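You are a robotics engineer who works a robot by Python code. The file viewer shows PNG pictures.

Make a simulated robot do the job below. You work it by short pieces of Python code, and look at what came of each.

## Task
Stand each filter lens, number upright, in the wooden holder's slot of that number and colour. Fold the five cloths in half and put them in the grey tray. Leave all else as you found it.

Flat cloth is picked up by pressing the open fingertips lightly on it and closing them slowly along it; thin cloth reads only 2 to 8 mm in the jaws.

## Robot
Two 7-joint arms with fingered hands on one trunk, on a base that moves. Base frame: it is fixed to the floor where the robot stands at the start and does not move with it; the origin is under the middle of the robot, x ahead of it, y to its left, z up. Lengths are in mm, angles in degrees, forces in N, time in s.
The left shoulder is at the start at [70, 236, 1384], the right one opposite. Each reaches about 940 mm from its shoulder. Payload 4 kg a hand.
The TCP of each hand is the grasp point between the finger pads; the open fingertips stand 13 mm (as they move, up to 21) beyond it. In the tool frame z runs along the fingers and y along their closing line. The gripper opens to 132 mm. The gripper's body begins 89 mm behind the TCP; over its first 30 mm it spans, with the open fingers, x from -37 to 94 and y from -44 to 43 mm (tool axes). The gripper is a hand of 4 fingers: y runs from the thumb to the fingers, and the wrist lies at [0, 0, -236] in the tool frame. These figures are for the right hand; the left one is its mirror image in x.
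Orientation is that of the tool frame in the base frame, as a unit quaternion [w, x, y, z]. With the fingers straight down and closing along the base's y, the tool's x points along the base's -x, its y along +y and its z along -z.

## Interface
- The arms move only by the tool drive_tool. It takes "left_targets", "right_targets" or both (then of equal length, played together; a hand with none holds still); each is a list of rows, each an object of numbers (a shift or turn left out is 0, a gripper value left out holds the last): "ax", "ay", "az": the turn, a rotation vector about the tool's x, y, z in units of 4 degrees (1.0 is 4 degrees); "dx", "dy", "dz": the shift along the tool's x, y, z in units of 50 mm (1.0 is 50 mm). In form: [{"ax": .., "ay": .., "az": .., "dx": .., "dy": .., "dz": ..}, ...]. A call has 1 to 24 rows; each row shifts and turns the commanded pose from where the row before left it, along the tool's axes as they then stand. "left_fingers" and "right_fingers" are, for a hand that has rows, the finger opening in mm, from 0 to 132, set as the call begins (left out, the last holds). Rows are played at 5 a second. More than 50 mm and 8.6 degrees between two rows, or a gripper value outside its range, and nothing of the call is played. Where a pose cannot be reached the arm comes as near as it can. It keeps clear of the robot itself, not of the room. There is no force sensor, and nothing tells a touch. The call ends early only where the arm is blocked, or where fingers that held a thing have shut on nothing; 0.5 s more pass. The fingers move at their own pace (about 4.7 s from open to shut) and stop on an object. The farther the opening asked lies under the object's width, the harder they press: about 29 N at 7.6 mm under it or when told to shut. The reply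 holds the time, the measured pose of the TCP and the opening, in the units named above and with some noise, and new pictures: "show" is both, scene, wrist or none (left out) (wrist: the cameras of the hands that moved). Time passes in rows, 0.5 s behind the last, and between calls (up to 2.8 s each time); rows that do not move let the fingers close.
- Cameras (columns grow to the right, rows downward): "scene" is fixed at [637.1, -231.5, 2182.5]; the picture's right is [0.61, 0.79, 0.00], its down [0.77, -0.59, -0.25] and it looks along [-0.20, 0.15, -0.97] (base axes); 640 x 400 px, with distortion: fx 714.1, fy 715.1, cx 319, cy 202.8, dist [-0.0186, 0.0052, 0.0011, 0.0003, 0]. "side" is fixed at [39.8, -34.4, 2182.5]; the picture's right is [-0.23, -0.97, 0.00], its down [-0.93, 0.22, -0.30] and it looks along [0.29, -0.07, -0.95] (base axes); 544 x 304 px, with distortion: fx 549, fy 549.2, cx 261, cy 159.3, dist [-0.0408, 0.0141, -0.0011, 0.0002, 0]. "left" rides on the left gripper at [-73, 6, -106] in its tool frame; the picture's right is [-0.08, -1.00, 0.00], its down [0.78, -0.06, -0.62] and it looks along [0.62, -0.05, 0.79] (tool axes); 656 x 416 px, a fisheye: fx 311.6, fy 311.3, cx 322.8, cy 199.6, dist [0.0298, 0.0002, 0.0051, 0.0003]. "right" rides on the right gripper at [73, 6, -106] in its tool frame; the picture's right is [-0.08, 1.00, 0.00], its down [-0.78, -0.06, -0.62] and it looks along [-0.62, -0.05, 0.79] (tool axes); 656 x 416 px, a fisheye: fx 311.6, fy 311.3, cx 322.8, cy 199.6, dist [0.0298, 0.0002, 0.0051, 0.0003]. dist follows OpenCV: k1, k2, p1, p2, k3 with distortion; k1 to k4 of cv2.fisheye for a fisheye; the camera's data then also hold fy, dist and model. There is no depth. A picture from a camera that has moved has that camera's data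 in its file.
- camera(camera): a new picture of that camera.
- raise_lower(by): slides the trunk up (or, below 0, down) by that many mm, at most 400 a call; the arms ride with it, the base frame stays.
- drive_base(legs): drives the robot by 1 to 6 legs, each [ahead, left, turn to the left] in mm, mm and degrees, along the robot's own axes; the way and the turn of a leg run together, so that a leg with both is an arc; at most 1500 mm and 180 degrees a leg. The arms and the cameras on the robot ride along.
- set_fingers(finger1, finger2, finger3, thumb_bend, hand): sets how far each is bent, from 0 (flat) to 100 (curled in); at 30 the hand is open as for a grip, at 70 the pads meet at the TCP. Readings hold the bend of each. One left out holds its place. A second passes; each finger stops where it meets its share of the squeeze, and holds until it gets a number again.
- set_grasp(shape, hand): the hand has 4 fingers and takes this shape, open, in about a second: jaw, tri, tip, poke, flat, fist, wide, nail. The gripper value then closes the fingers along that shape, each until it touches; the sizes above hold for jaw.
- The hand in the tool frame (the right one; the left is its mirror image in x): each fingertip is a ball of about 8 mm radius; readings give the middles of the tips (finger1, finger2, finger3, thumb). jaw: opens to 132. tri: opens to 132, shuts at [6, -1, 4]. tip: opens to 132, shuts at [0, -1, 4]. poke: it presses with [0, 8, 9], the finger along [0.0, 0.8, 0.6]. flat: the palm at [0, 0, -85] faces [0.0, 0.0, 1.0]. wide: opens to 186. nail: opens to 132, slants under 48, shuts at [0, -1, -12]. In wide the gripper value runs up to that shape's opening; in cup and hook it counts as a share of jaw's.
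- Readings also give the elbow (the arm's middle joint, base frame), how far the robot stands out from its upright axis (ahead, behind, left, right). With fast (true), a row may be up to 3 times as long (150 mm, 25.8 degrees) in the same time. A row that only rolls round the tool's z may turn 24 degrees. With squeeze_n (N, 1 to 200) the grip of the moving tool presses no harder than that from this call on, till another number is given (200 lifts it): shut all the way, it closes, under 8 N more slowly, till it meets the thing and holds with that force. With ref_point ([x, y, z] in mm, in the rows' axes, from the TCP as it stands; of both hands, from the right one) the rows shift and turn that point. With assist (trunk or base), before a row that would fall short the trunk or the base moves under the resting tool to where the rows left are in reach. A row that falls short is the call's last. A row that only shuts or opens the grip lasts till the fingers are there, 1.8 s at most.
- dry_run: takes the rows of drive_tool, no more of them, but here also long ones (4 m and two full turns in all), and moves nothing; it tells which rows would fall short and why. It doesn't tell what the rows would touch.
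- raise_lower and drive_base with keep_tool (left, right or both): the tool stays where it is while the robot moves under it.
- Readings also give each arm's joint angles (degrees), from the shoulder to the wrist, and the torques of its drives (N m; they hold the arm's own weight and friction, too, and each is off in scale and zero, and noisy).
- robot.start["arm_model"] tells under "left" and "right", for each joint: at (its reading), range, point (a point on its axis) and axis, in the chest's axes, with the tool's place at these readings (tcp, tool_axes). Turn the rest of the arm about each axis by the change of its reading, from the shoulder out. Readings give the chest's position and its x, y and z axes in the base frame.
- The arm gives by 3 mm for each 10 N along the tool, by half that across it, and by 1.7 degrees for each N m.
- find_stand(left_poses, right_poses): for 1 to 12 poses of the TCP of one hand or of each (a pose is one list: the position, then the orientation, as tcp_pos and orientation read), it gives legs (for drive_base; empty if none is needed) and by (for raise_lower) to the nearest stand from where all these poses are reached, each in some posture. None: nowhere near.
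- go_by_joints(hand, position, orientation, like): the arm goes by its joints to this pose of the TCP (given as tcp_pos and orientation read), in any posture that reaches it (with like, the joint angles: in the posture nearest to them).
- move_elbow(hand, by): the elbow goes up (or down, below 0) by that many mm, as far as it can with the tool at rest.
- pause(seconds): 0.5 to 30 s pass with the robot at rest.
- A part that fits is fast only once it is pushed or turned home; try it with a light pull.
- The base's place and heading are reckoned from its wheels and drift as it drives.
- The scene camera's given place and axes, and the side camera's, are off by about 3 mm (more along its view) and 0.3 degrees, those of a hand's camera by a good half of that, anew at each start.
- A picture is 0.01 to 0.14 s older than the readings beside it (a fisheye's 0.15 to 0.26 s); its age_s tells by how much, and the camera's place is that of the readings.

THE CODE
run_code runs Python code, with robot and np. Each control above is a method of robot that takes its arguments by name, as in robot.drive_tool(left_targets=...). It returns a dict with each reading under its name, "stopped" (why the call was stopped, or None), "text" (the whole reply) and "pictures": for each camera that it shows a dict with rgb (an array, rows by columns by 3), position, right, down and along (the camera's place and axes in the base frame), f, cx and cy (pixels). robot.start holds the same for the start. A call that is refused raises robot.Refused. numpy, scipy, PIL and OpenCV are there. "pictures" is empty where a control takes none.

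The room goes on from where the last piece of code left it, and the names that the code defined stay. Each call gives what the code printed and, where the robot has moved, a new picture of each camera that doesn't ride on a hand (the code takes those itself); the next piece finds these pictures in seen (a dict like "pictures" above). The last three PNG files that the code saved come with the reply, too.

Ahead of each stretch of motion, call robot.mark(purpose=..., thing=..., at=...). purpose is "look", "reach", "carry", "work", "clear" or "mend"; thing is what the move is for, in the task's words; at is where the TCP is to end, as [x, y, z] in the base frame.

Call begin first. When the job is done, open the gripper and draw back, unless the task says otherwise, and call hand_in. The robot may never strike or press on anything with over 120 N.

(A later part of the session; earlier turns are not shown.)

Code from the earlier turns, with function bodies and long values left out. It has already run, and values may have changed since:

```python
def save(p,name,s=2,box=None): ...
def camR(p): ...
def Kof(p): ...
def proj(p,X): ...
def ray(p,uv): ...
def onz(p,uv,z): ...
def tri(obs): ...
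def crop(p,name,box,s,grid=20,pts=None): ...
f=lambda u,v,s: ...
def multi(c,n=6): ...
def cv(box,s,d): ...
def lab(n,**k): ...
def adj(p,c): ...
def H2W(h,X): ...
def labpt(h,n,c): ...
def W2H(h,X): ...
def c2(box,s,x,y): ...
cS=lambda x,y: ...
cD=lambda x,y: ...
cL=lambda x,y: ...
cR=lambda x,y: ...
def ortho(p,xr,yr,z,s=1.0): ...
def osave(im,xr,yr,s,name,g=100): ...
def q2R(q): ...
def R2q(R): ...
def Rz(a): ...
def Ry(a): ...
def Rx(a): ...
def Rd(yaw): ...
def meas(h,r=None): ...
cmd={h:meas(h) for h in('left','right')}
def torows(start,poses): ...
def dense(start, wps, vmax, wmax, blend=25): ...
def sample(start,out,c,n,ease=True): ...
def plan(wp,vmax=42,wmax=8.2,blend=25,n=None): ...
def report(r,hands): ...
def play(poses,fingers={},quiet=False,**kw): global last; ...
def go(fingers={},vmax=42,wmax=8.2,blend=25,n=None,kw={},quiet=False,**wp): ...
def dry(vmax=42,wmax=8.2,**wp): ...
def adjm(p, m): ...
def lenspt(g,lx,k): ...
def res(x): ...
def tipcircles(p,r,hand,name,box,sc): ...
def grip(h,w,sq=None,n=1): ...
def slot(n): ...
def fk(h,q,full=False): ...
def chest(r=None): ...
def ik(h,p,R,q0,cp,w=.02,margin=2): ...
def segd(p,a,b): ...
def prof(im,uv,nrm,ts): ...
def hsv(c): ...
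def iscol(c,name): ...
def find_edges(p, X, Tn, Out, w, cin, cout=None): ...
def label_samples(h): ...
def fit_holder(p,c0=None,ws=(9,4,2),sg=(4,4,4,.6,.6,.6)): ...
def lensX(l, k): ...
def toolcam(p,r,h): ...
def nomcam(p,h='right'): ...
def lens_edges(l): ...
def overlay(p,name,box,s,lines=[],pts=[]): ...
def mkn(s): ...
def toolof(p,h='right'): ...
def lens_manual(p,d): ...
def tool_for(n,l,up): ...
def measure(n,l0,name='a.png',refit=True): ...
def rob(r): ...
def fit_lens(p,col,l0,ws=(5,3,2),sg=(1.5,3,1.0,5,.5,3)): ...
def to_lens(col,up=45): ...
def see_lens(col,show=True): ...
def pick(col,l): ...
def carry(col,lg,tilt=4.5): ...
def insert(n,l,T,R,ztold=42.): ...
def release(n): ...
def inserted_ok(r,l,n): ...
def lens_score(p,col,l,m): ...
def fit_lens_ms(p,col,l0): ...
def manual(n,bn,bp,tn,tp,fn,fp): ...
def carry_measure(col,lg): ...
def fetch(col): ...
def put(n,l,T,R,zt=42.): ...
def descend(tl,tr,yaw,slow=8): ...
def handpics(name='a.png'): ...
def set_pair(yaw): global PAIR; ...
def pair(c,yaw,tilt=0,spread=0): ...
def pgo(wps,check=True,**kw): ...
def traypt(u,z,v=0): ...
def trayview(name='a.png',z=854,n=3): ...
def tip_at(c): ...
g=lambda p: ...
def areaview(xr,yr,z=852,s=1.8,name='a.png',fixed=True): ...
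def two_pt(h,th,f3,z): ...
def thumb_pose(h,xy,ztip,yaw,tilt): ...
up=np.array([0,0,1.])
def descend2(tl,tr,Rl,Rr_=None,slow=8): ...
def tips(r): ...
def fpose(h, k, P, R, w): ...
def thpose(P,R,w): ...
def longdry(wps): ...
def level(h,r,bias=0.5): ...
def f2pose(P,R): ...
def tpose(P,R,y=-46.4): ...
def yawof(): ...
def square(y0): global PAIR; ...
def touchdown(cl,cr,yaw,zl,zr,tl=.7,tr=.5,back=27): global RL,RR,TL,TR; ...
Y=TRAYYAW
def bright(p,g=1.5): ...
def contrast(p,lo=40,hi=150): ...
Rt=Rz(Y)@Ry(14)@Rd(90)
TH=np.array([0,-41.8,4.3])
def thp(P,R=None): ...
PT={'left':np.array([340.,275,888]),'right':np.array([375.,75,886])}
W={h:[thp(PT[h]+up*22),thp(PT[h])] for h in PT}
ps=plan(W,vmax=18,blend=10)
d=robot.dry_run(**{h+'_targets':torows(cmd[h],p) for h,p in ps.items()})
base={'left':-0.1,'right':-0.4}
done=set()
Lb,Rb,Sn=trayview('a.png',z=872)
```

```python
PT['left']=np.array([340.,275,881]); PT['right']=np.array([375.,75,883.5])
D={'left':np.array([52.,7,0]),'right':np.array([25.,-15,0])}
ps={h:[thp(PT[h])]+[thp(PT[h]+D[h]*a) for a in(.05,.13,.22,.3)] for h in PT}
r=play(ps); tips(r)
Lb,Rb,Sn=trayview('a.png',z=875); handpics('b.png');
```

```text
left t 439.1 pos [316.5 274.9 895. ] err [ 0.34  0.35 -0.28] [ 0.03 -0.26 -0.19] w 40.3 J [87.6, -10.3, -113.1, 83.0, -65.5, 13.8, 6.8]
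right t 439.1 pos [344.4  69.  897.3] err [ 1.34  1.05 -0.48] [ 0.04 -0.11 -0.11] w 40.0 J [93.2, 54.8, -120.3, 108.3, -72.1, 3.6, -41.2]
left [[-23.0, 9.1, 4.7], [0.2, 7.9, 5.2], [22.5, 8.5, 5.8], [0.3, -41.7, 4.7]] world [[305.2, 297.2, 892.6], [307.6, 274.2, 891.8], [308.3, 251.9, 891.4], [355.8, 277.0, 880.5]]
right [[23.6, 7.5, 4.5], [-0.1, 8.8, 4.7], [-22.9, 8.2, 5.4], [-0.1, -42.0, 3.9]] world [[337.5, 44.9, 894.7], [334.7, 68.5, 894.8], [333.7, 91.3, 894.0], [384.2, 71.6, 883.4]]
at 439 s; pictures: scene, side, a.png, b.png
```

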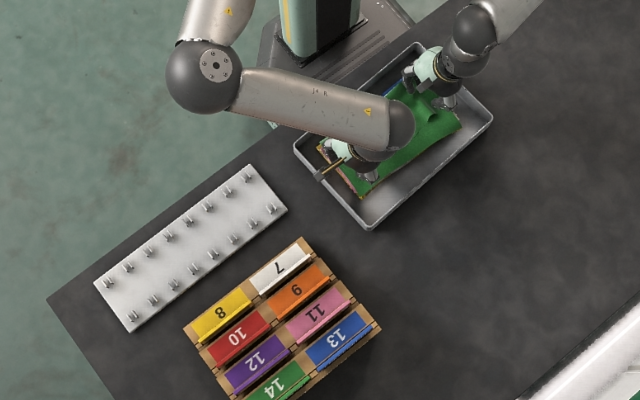

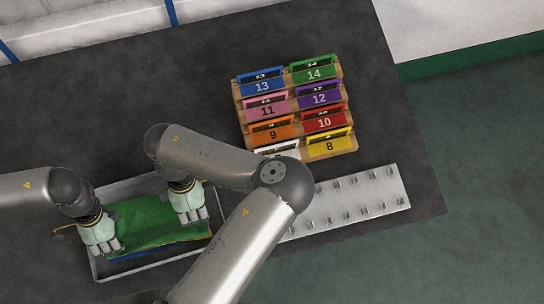

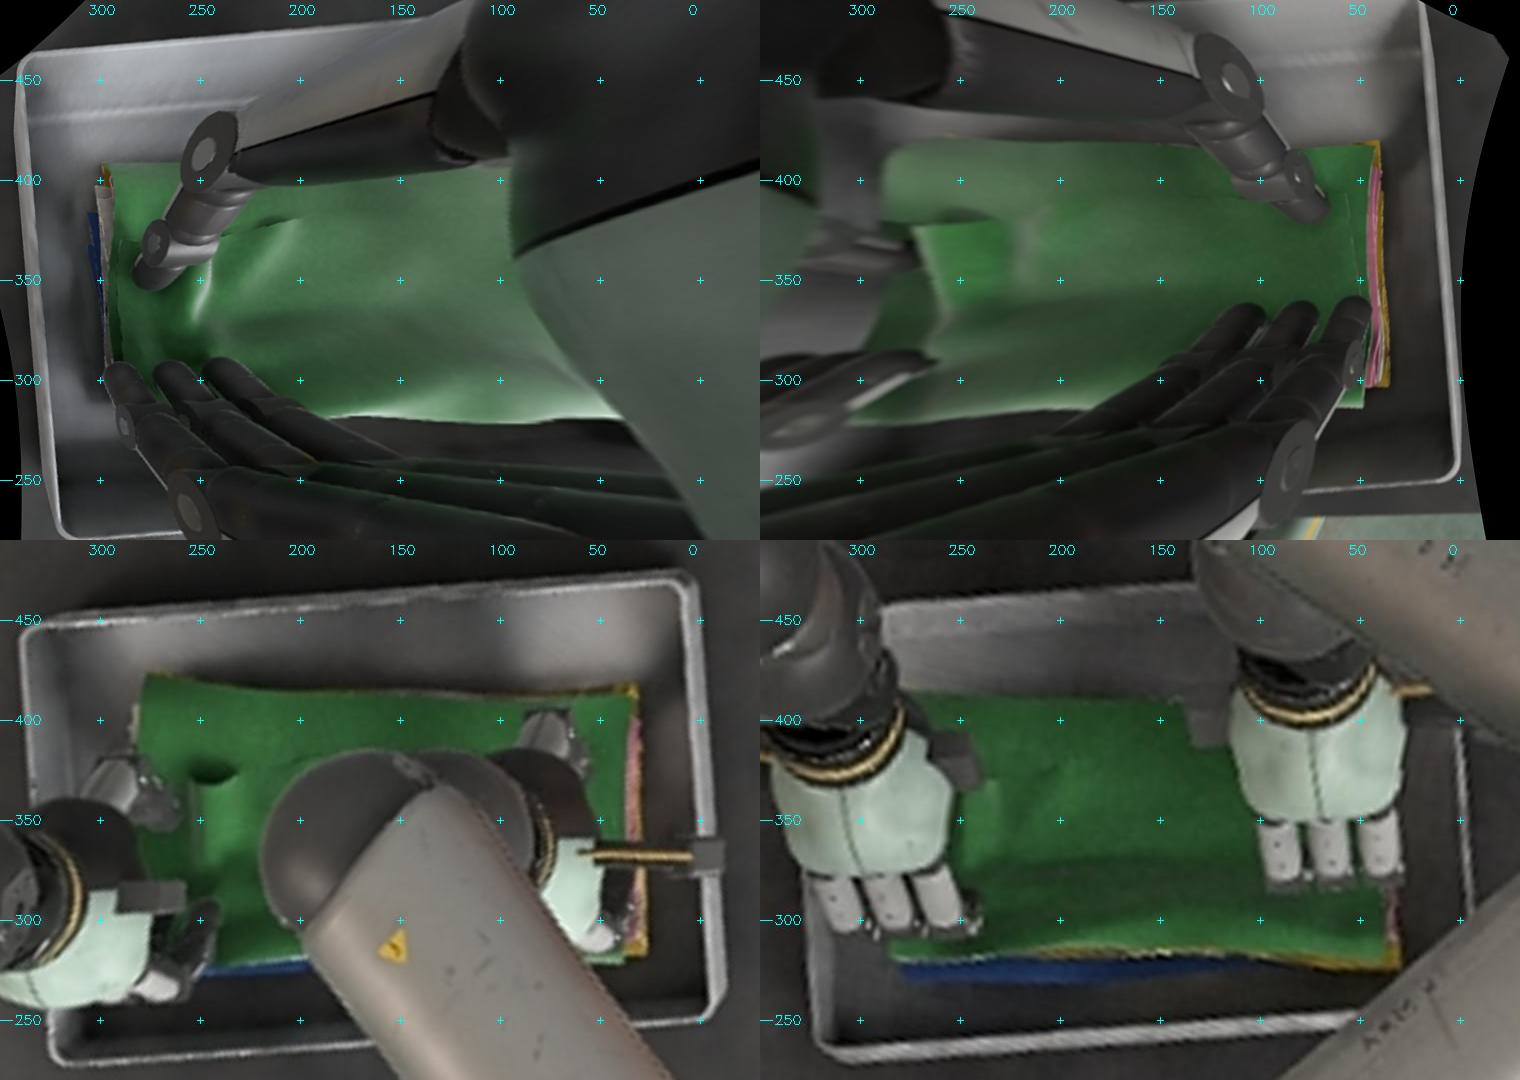

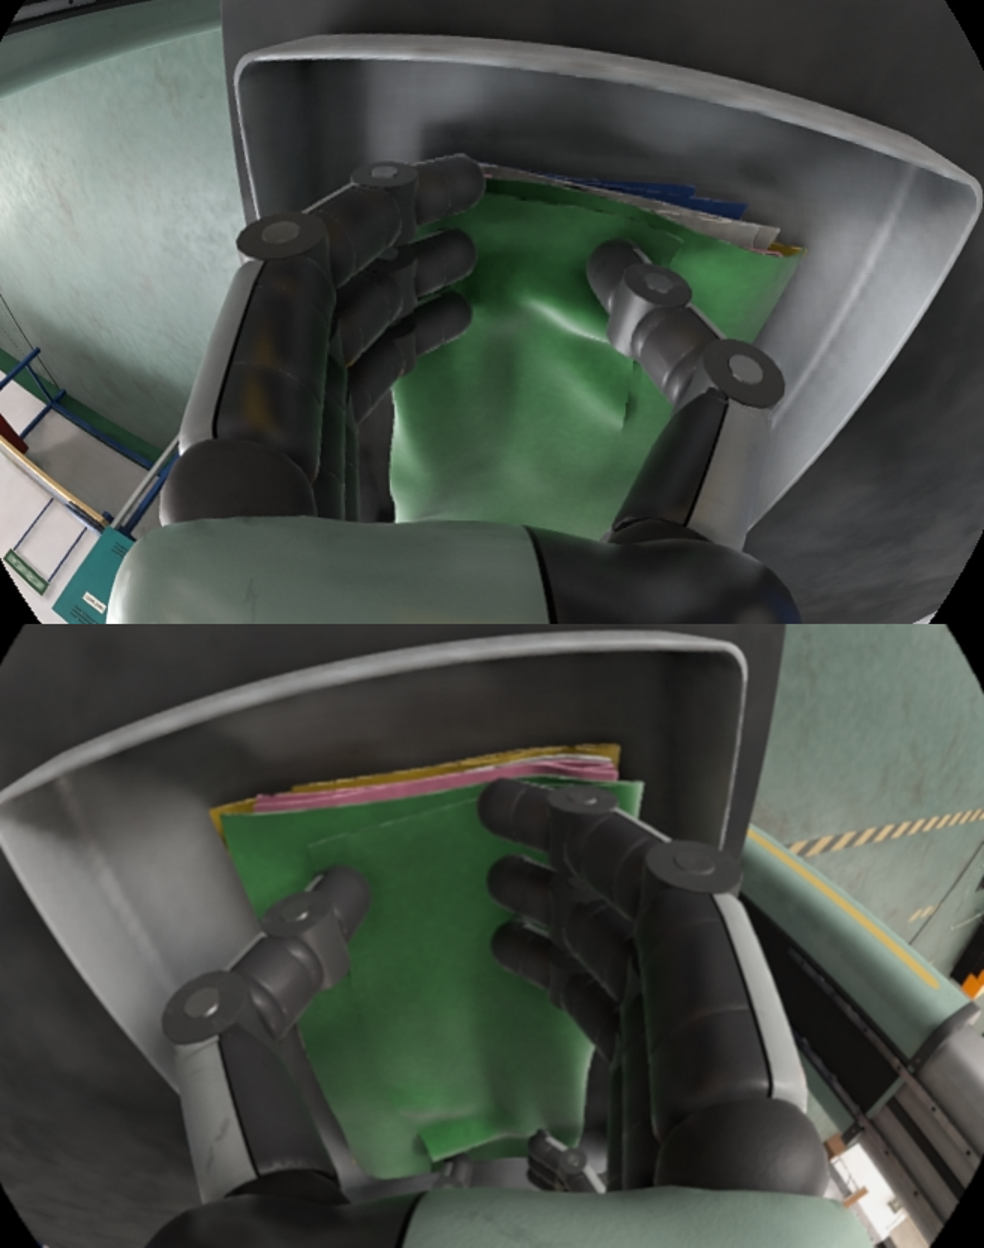

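```python
robot.mark(purpose='mend',thing='green cloth',at=[385,195,915])
R8=Rz(Y-6)@Ry(8)@Rd(90)
pl,Rl=cmd['left']; pr,Rr=cmd['right']
r=go(left=[(pl+up*28,Rl),(np.array([385.,197,922]),R8)],right=[(pr+up*30,Rr),(np.array([365.,25,965]),Rz(Y)@Ry(4)@Rd(90))],vmax=24,blend=14)
last=robot.set_fingers(finger1=57,finger2=57,finger3=57,thumb_bend=68,hand='left'); tips(last)
Lb,Rb,Sn=trayview('a.png',z=877,n=6); handpics('b.png');
```

```text
left t 441.1 pos [378.6 206.3 921.8] err [-6.4  9.3 -0.2] [-0.5   0.2   0.87] w 40.3 J [79.2, -22.5, -96.5, 52.7, -83.7, 1.3, -16.9]
right t 441.1 pos [365.5  25.9 964.6] err [ 0.5  0.9 -0.4] [-0.12  0.13 -0.13] w 40.0 J [103.8, 67.0, -118.8, 116.1, -76.2, 0.4, -45.3]
left [[-22.7, 30.2, 4.6], [0.0, 29.9, 5.2], [22.5, 29.3, 5.0], [0.7, -13.4, 3.5]] world [[348.9, 229.2, 921.3], [348.4, 206.5, 920.9], [348.3, 184.0, 921.2], [391.4, 204.5, 916.3]]
right [[23.6, 7.5, 4.5], [-0.1, 8.8, 4.7], [-22.9, 8.2, 5.4], [-0.1, -42.0, 3.9]] world [[360.0, 2.0, 960.8], [357.2, 25.6, 960.6], [356.3, 48.4, 959.8], [407.8, 28.8, 957.8]]
at 442 s; pictures: scene, side, a.png, b.png
```

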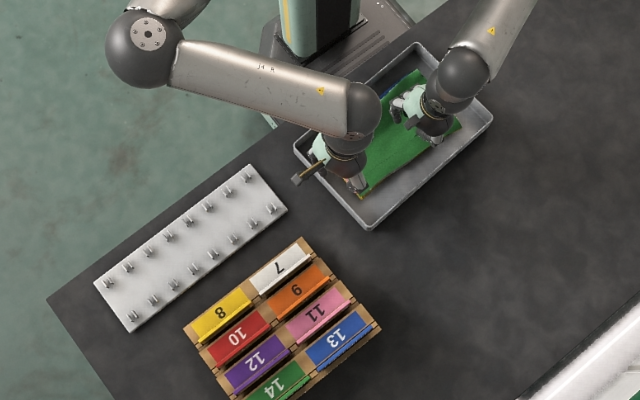

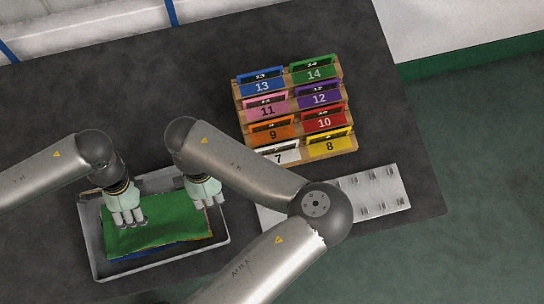

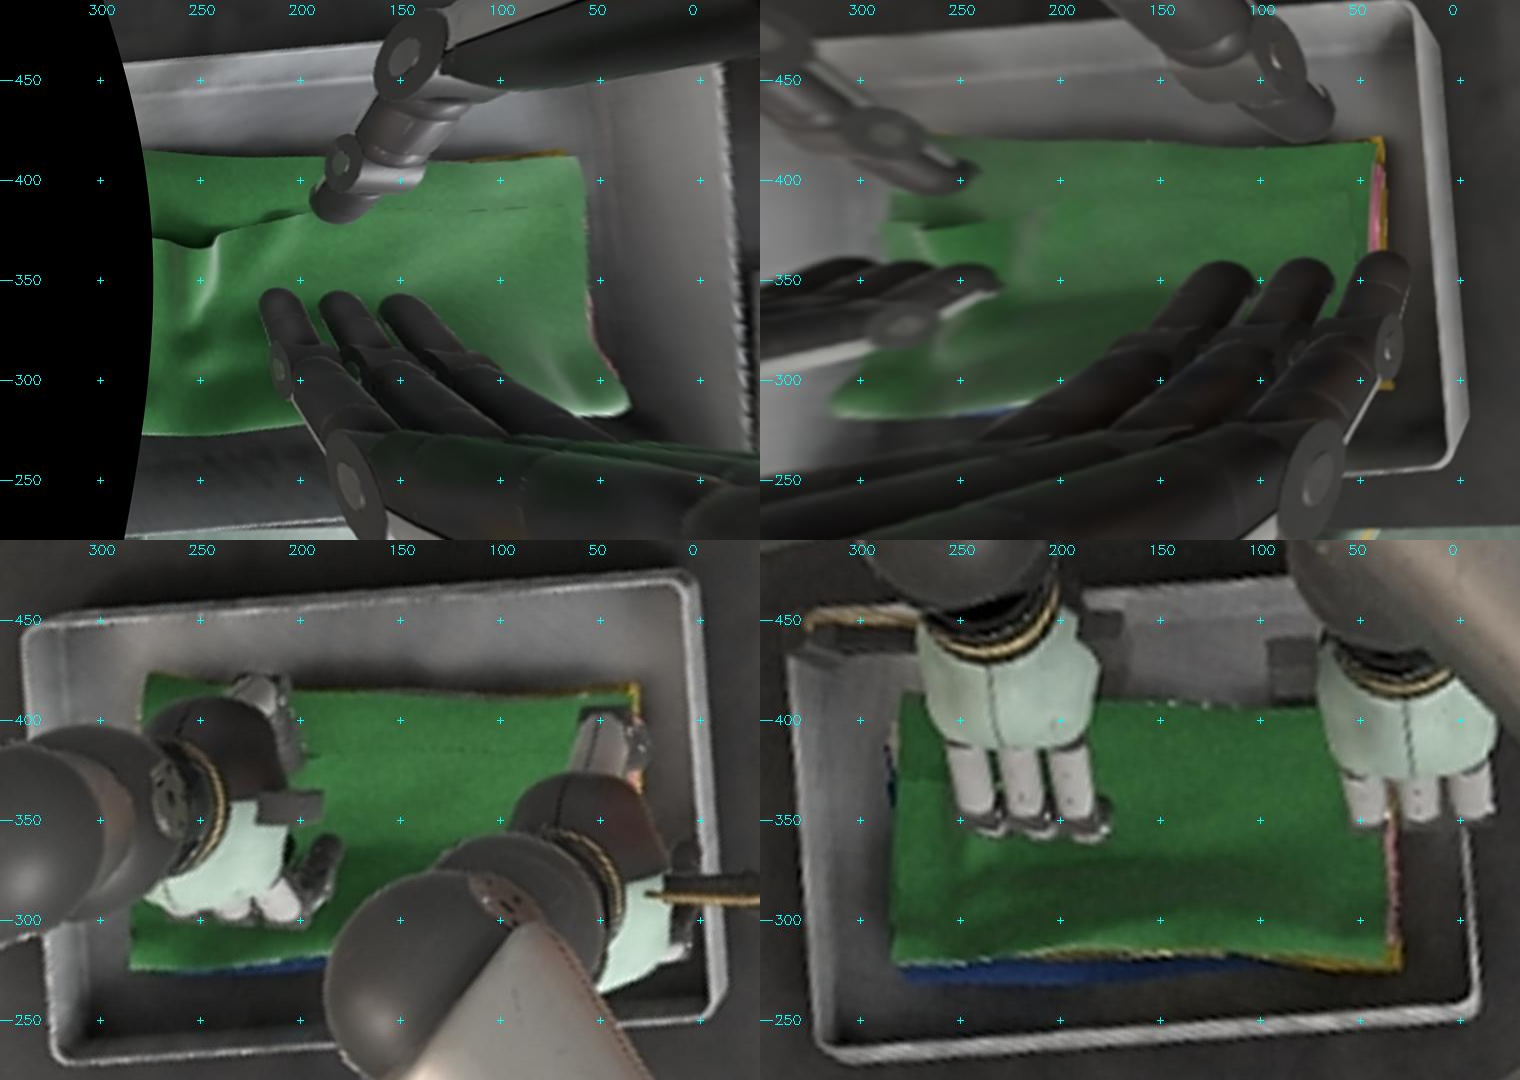

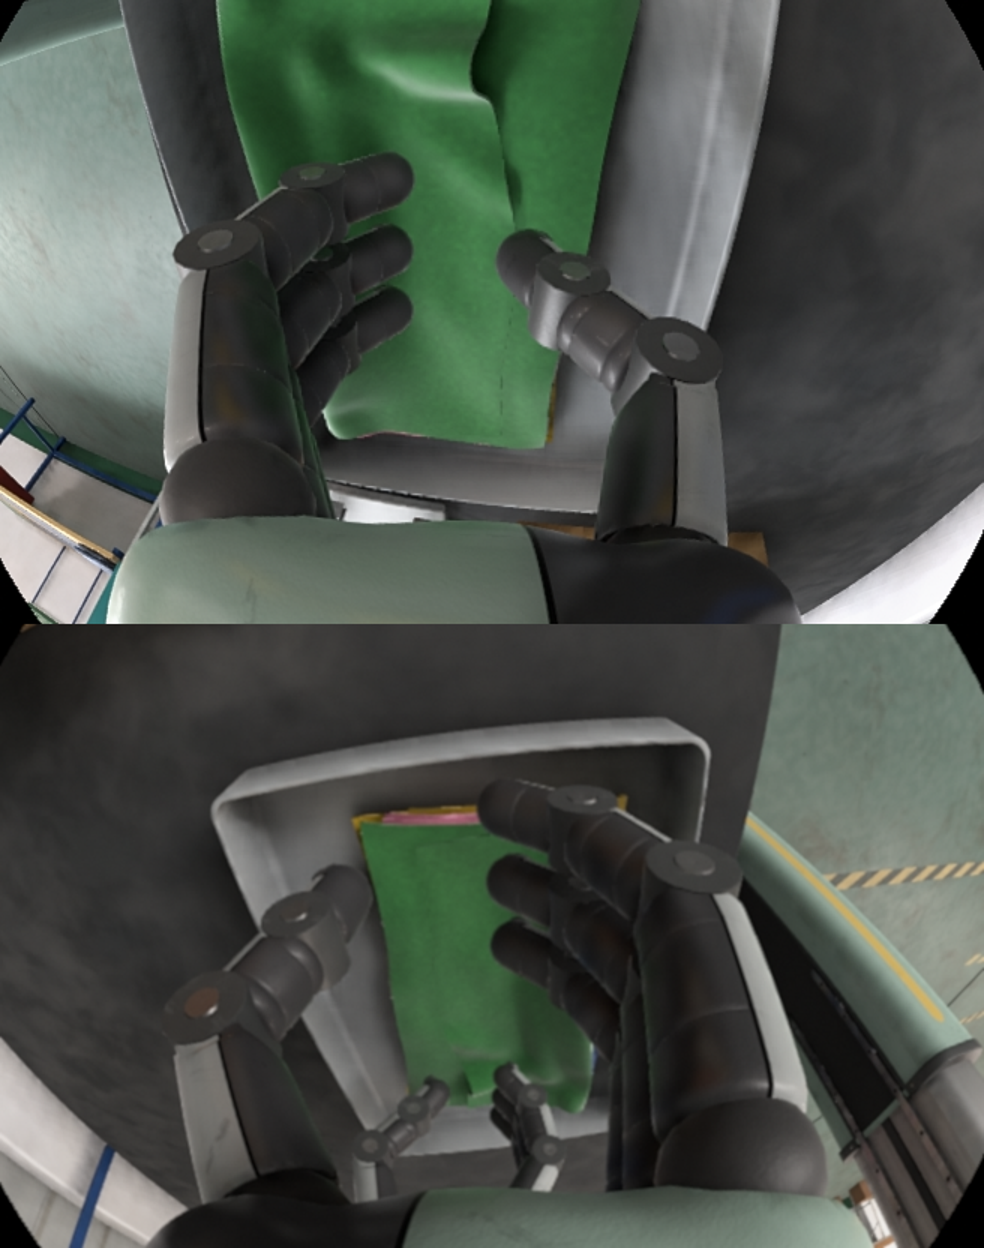

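```python
print(r['text'][:600])
old=cmd['left']; cmd['left']=meas('left')
print([ (j['at'],j['range']) for j in robot.start['arm_model']['left']['joints']] if 'joints' in robot.start['arm_model']['left'] else robot.start['arm_model']['left'].keys())
THL=np.array([0.5,-13.4,3.5])
for yaw,tilt,yy in ((Y-6,8,216),(Y,8,216),(Y,8,222),(Y-3,8,228)):
    R_=Rz(yaw)@Ry(tilt)@Rd(90); P=np.array([407,yy,876.5]); t=P-R_@THL
    d=robot.dry_run(left_targets=torows(cmd['left'],plan({'left':[(t+up*15,R_),(t,R_)]})['left'])); print(yaw,tilt,yy,d['text'][:420]); print()
```

```text
time_s: 441.1
left_tcp_pos: [378.6, 206.3, 921.8]
left_orientation: [-0.053, -0.696, 0.714, 0.048]
left_gripper_width: 40.3
left_shape: fingers
left_bend: [70.0, 70.0, 70.0, 50.0]
left_fingertips: [[-23.0, 9.1, 4.7], [0.2, 7.9, 5.2], [22.5, 8.5, 5.8], [0.3, -41.7, 4.7]]
left_joint angles: [79.2, -22.5, -96.5, 52.7, -83.7, 1.3, -16.9]
left_joint torques: [21.75, -1.88, 4.11, 0.52, -0.06, 0.35, 0.23]
left_elbow: [318.2, 471.0, 1277.9]
left hand out of reach, approached as far as the arm can: row 7 (row 7: joint 2, 5 at its end (1 is at the shoulder); short by 11.0 mm and 1.0 degrees)
right_tcp_p
dict_keys(['at', 'range', 'point', 'axis', 'slides', 'tcp', 'tool_axes'])
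-2.3 8 216 every row is in reach
left fingertips at the last pose, as now bent (base frame): [[365.0, 242.0, 881.0], [364.0, 219.0, 881.0], [363.0, 196.0, 881.0], [408.0, 217.0, 876.0]]

3.7 8 216 every row is in reach
left fingertips at the last pose, as now bent (base frame): [[362.0, 237.0, 881.0], [364.0, 214.0, 881.0], [365.0, 191.0, 881.0], [408.0, 217.0, 876.0]]

3.7 8 222 every row is in reach
left fingertips at the last pose, as now bent (base frame): [[362.0, 243.0, 881.0], [364.0, 220.0, 881.0], [365.0, 197.0, 881.0], [408.0, 223.0, 876.0]]

0.7000000000000002 8 228 every row is in reach
left fingertips at the last pose, as now bent (base frame): [[364.0, 252.0, 881.0], [364.0, 229.0, 881.0], [364.0, 206.0, 881.0], [408.0, 229.0, 876.0]]
at 442 s; pictures: scene, side
```

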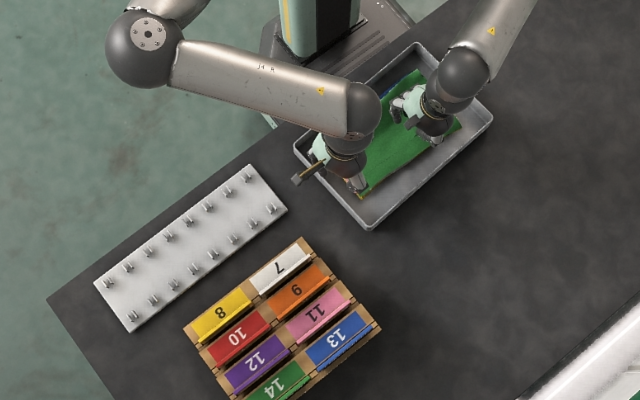

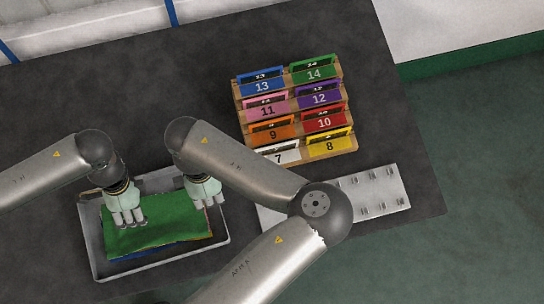

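```python
R_=Rz(-2.3)@Ry(8)@Rd(90); P=np.array([405.5,214,876.0]); t=P-R_@THL
robot.mark(purpose='mend',thing='green cloth',at=list(np.round(t)))
ps=plan({'left':[(t+up*14,R_)]},vmax=20); ps['left']+=[(t+up*z,R_) for z in(7,2.5,0)]
r=play(ps); tips(r); print(r['left_joint torques'])
Lb,Rb,Sn=trayview('a.png',z=874,n=4); handpics('b.png');
```

```text
left t 443.9 pos [392.4 217.2 881.6] err [-0.35  2.19  0.27] [-0.33 -0.05 -0.03] w 34.9 J [73.0, -23.0, -94.4, 44.5, -83.4, -5.5, -25.5]
left [[-22.5, 31.0, 5.5], [0.0, 31.3, 5.1], [23.8, 31.4, 4.6], [-0.1, -13.7, 3.4]] world [[361.9, 241.0, 880.3], [360.7, 218.5, 880.9], [359.7, 194.7, 881.5], [405.5, 216.7, 876.3]]
right [[23.6, 7.5, 4.5], [-0.1, 8.8, 4.7], [-22.9, 8.2, 5.4], [-0.1, -42.0, 3.9]] world [[359.9, 2.0, 960.8], [357.1, 25.6, 960.6], [356.2, 48.4, 959.8], [407.7, 28.8, 957.8]]
[21.85, -2.49, 3.83, 2.61, -0.02, 0.31, 0.25]
at 444 s; pictures: scene, side, a.png, b.png
```

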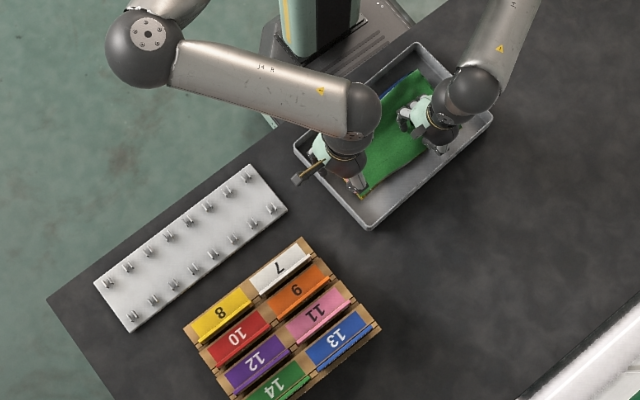

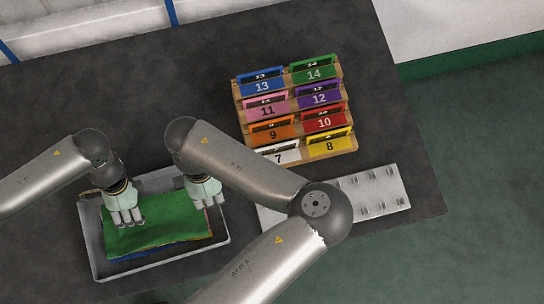

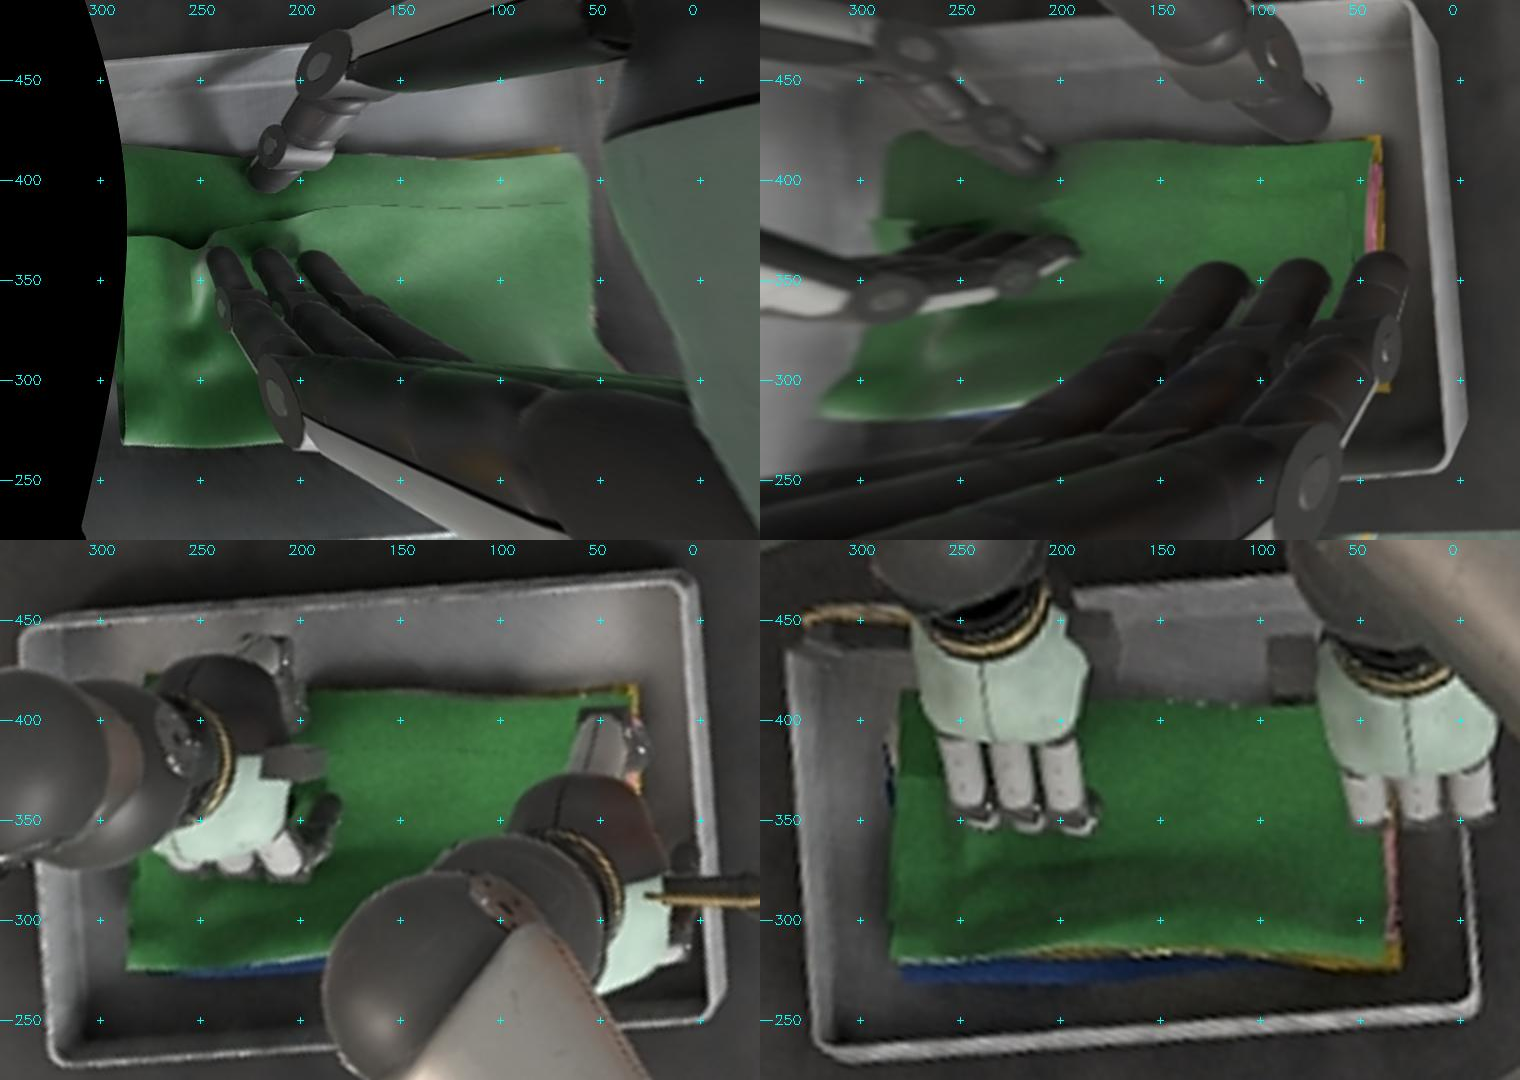

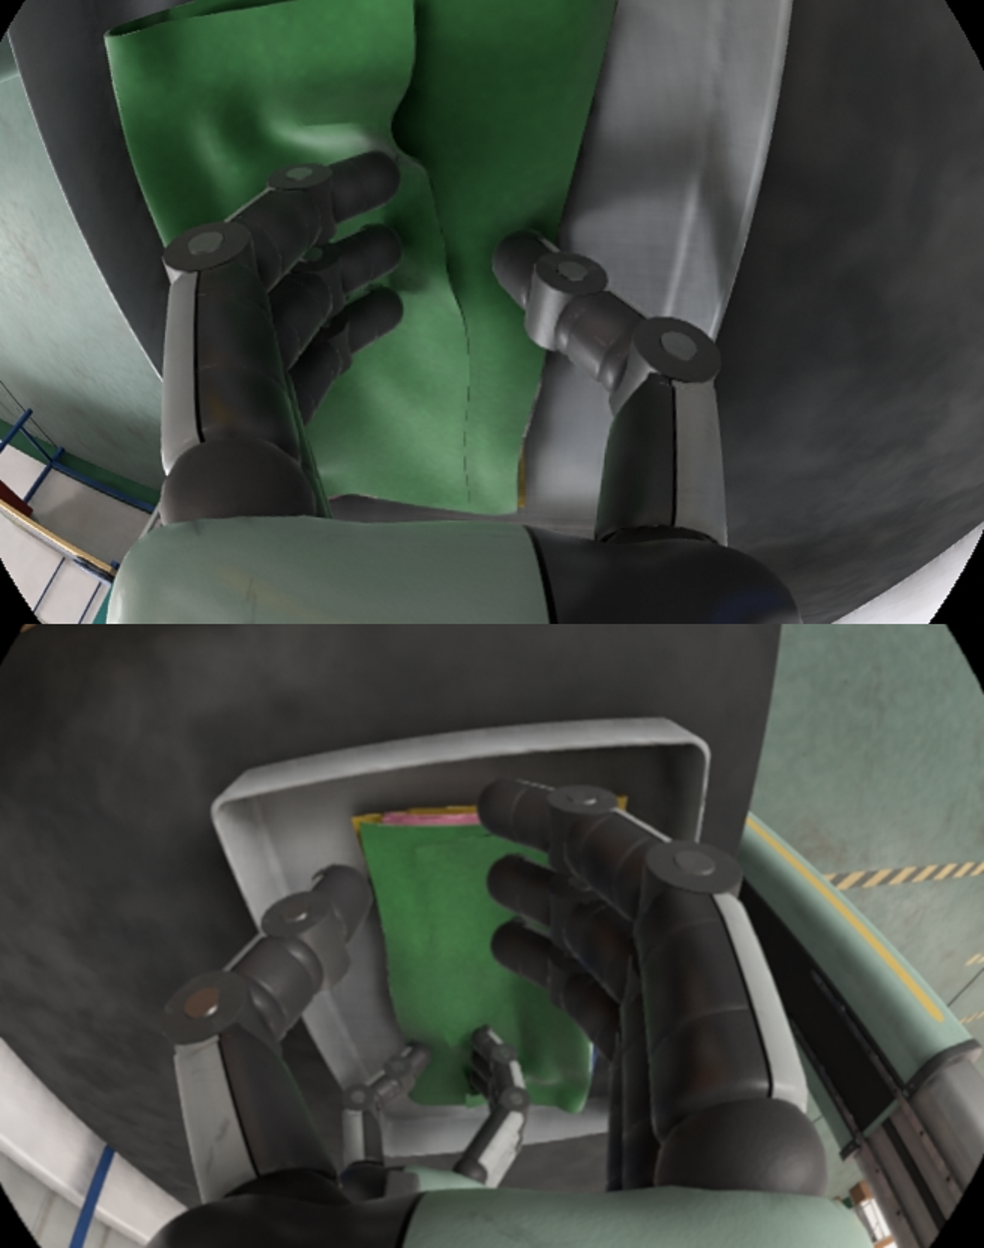

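```python
robot.mark(purpose='work',thing='green cloth',at=list(np.round(t-up*1.5)))
r=play({'left':[(t-up*1.5+[0,1,0],R_)]})
last=robot.set_fingers(finger1=70,finger2=70,finger3=70,hand='left'); report(last,['left']); tips(last); print(last['left_bend'])
Lb,Rb,Sn=trayview('a.png',z=874,n=4); handpics('b.png');
```

```text
left t 444.5 pos [391.8 218.2 880. ] err [-0.95  2.19  0.17] [-0.33 -0.21 -0.03] w 34.9 J [72.8, -22.7, -94.4, 44.8, -83.2, -5.7, -25.5]
left t 445.6 pos [391.7 218.4 880.7] err [-1.05  2.39  0.87] [-0.32 -0.05  0.13] w 17.3 J [72.8, -22.8, -94.4, 44.7, -83.3, -5.6, -25.5]
left [[-22.7, 8.8, 6.1], [-1.0, 10.3, 6.5], [23.1, 9.3, 5.5], [-0.1, -13.7, 3.4]] world [[383.0, 241.4, 875.8], [380.6, 219.8, 875.7], [380.9, 195.7, 876.7], [404.8, 218.0, 875.4]]
right [[23.6, 7.5, 4.5], [-0.1, 8.8, 4.7], [-22.9, 8.2, 5.4], [-0.1, -42.0, 3.9]] world [[359.8, 2.1, 960.8], [357.0, 25.7, 960.6], [356.1, 48.5, 959.8], [407.6, 28.9, 957.8]]
[69.0, 69.0, 69.0, 68.0]
at 446 s; pictures: scene, side, a.png, b.png
```

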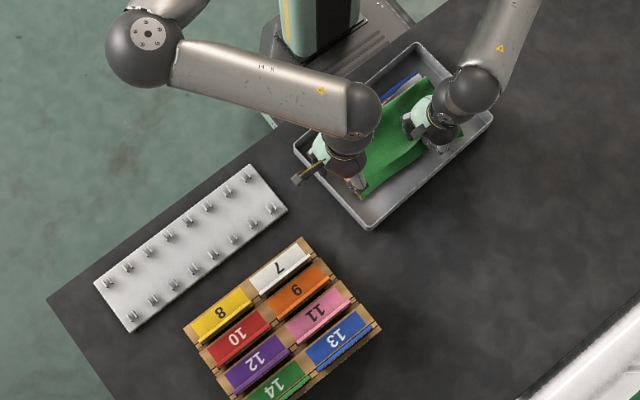

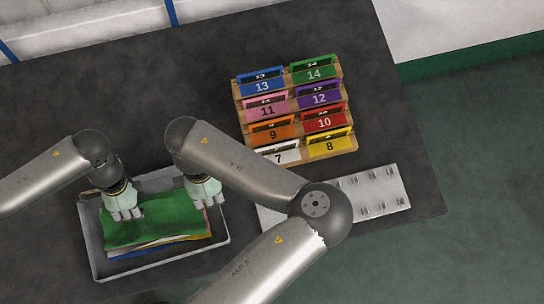

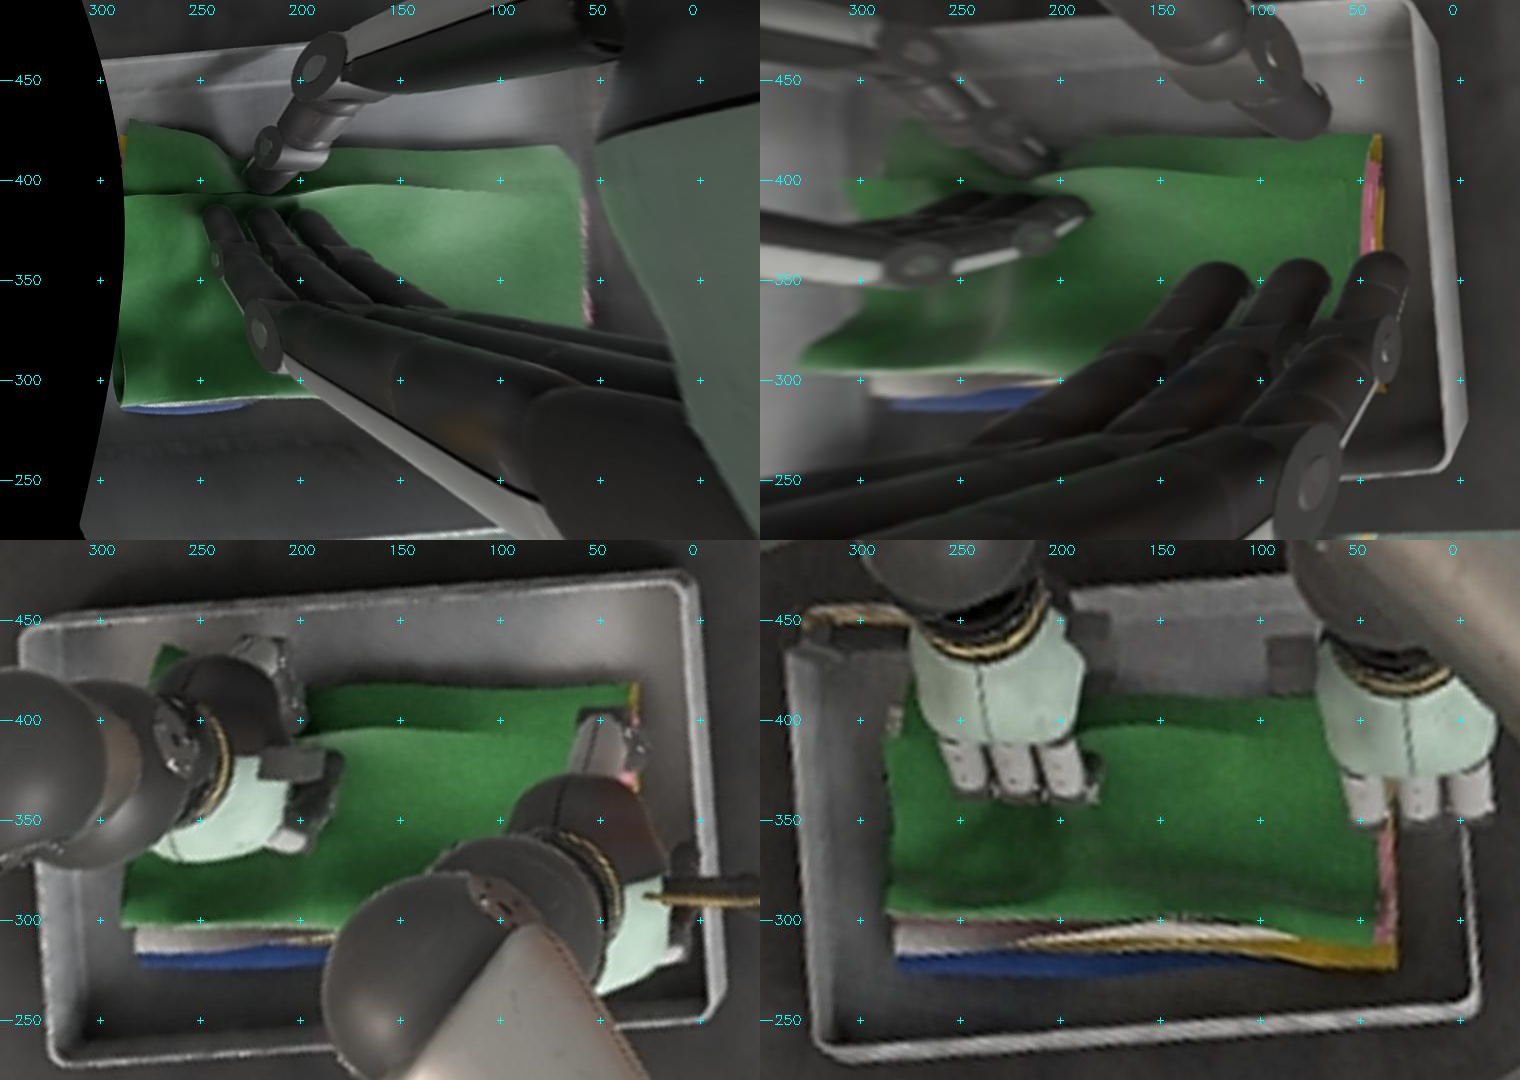

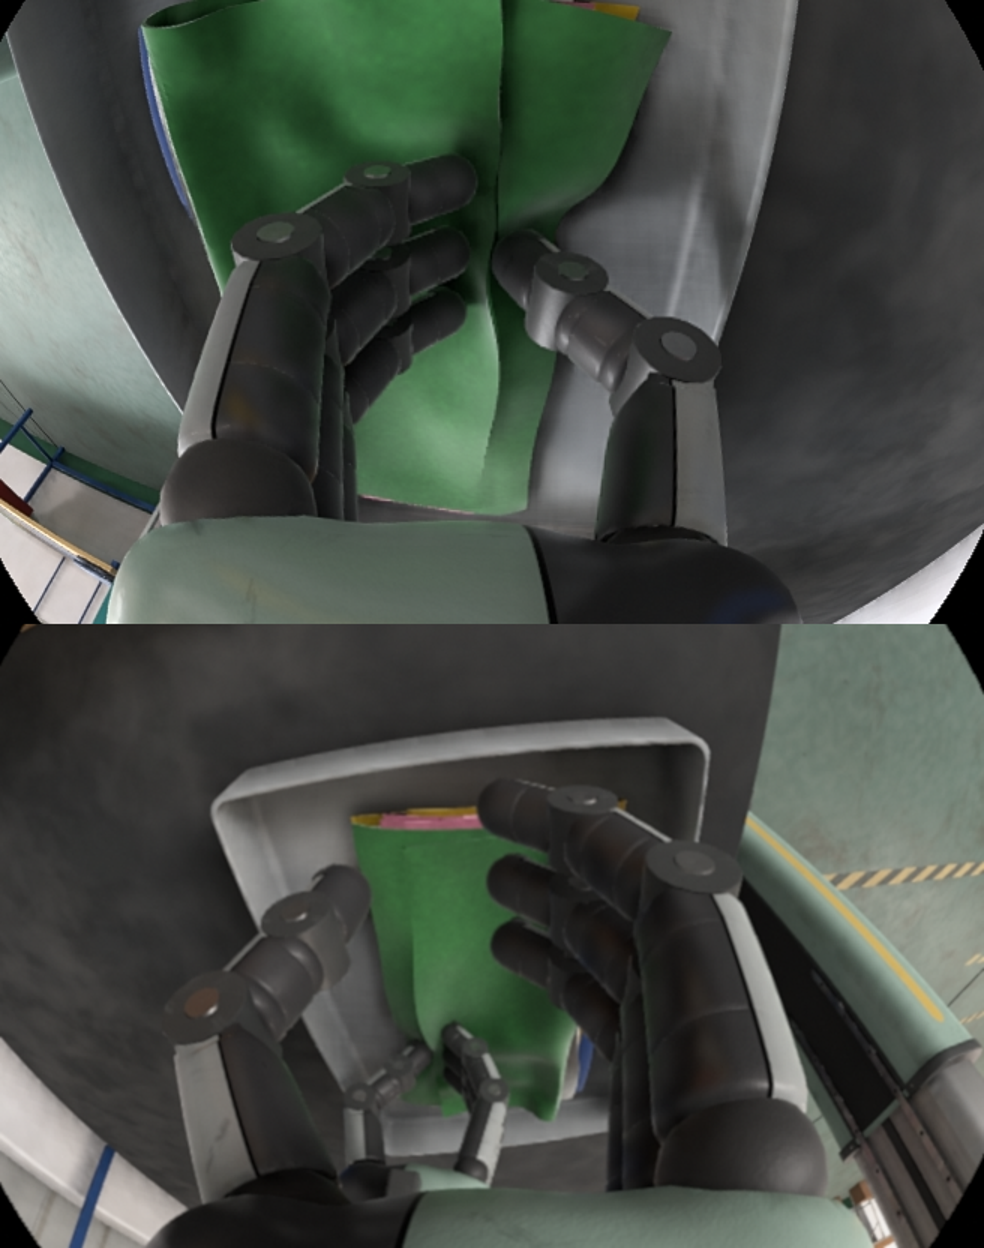

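```python
cmd['left']=meas('left')
robot.mark(purpose='mend',thing='green cloth',at=list(np.round(traypt(-25,945,0))))
pl,Rl=cmd['left']; Rn=Rz(Y)@Rd(90)
r=go(left=[(pl+up*25+[0,3,0],Rl),(traypt(-22,945,88),Rn)],right=[(traypt(-22,944,-88),Rn)],vmax=24,blend=14)
last=robot.set_fingers(finger1=70,finger2=70,finger3=70,thumb_bend=48,hand='left'); tips(last)
Lb,Rb,Sn=trayview('a.png',z=880,n=6); handpics('b.png');
```

```text
left t 447.4 pos [329.6 248.2 944.5] err [ 1.23 -1.7  -0.5 ] [ 0.4   0.09 -0.14] w 16.6 J [85.7, -12.8, -100.2, 86.6, -80.9, -3.7, 12.4]
right t 447.4 pos [340.9  75.2 943.8] err [ 1.18  0.94 -0.2 ] [-0.08  0.08 -0.21] w 40.0 J [100.1, 65.4, -119.2, 125.7, -71.2, -8.3, -34.8]
left [[-23.3, 7.6, 4.9], [0.1, 8.3, 5.0], [22.9, 8.2, 6.2], [0.6, -45.2, 3.2]] world [[320.5, 270.7, 939.8], [321.2, 247.3, 939.5], [322.7, 224.6, 938.1], [374.6, 250.1, 941.2]]
right [[23.6, 7.5, 4.5], [-0.1, 8.8, 4.7], [-22.9, 8.2, 5.4], [-0.1, -42.0, 3.9]] world [[335.0, 50.9, 939.5], [332.2, 74.5, 939.3], [331.4, 97.3, 938.6], [382.9, 77.5, 940.2]]
at 448 s; pictures: scene, side, a.png, b.png
```

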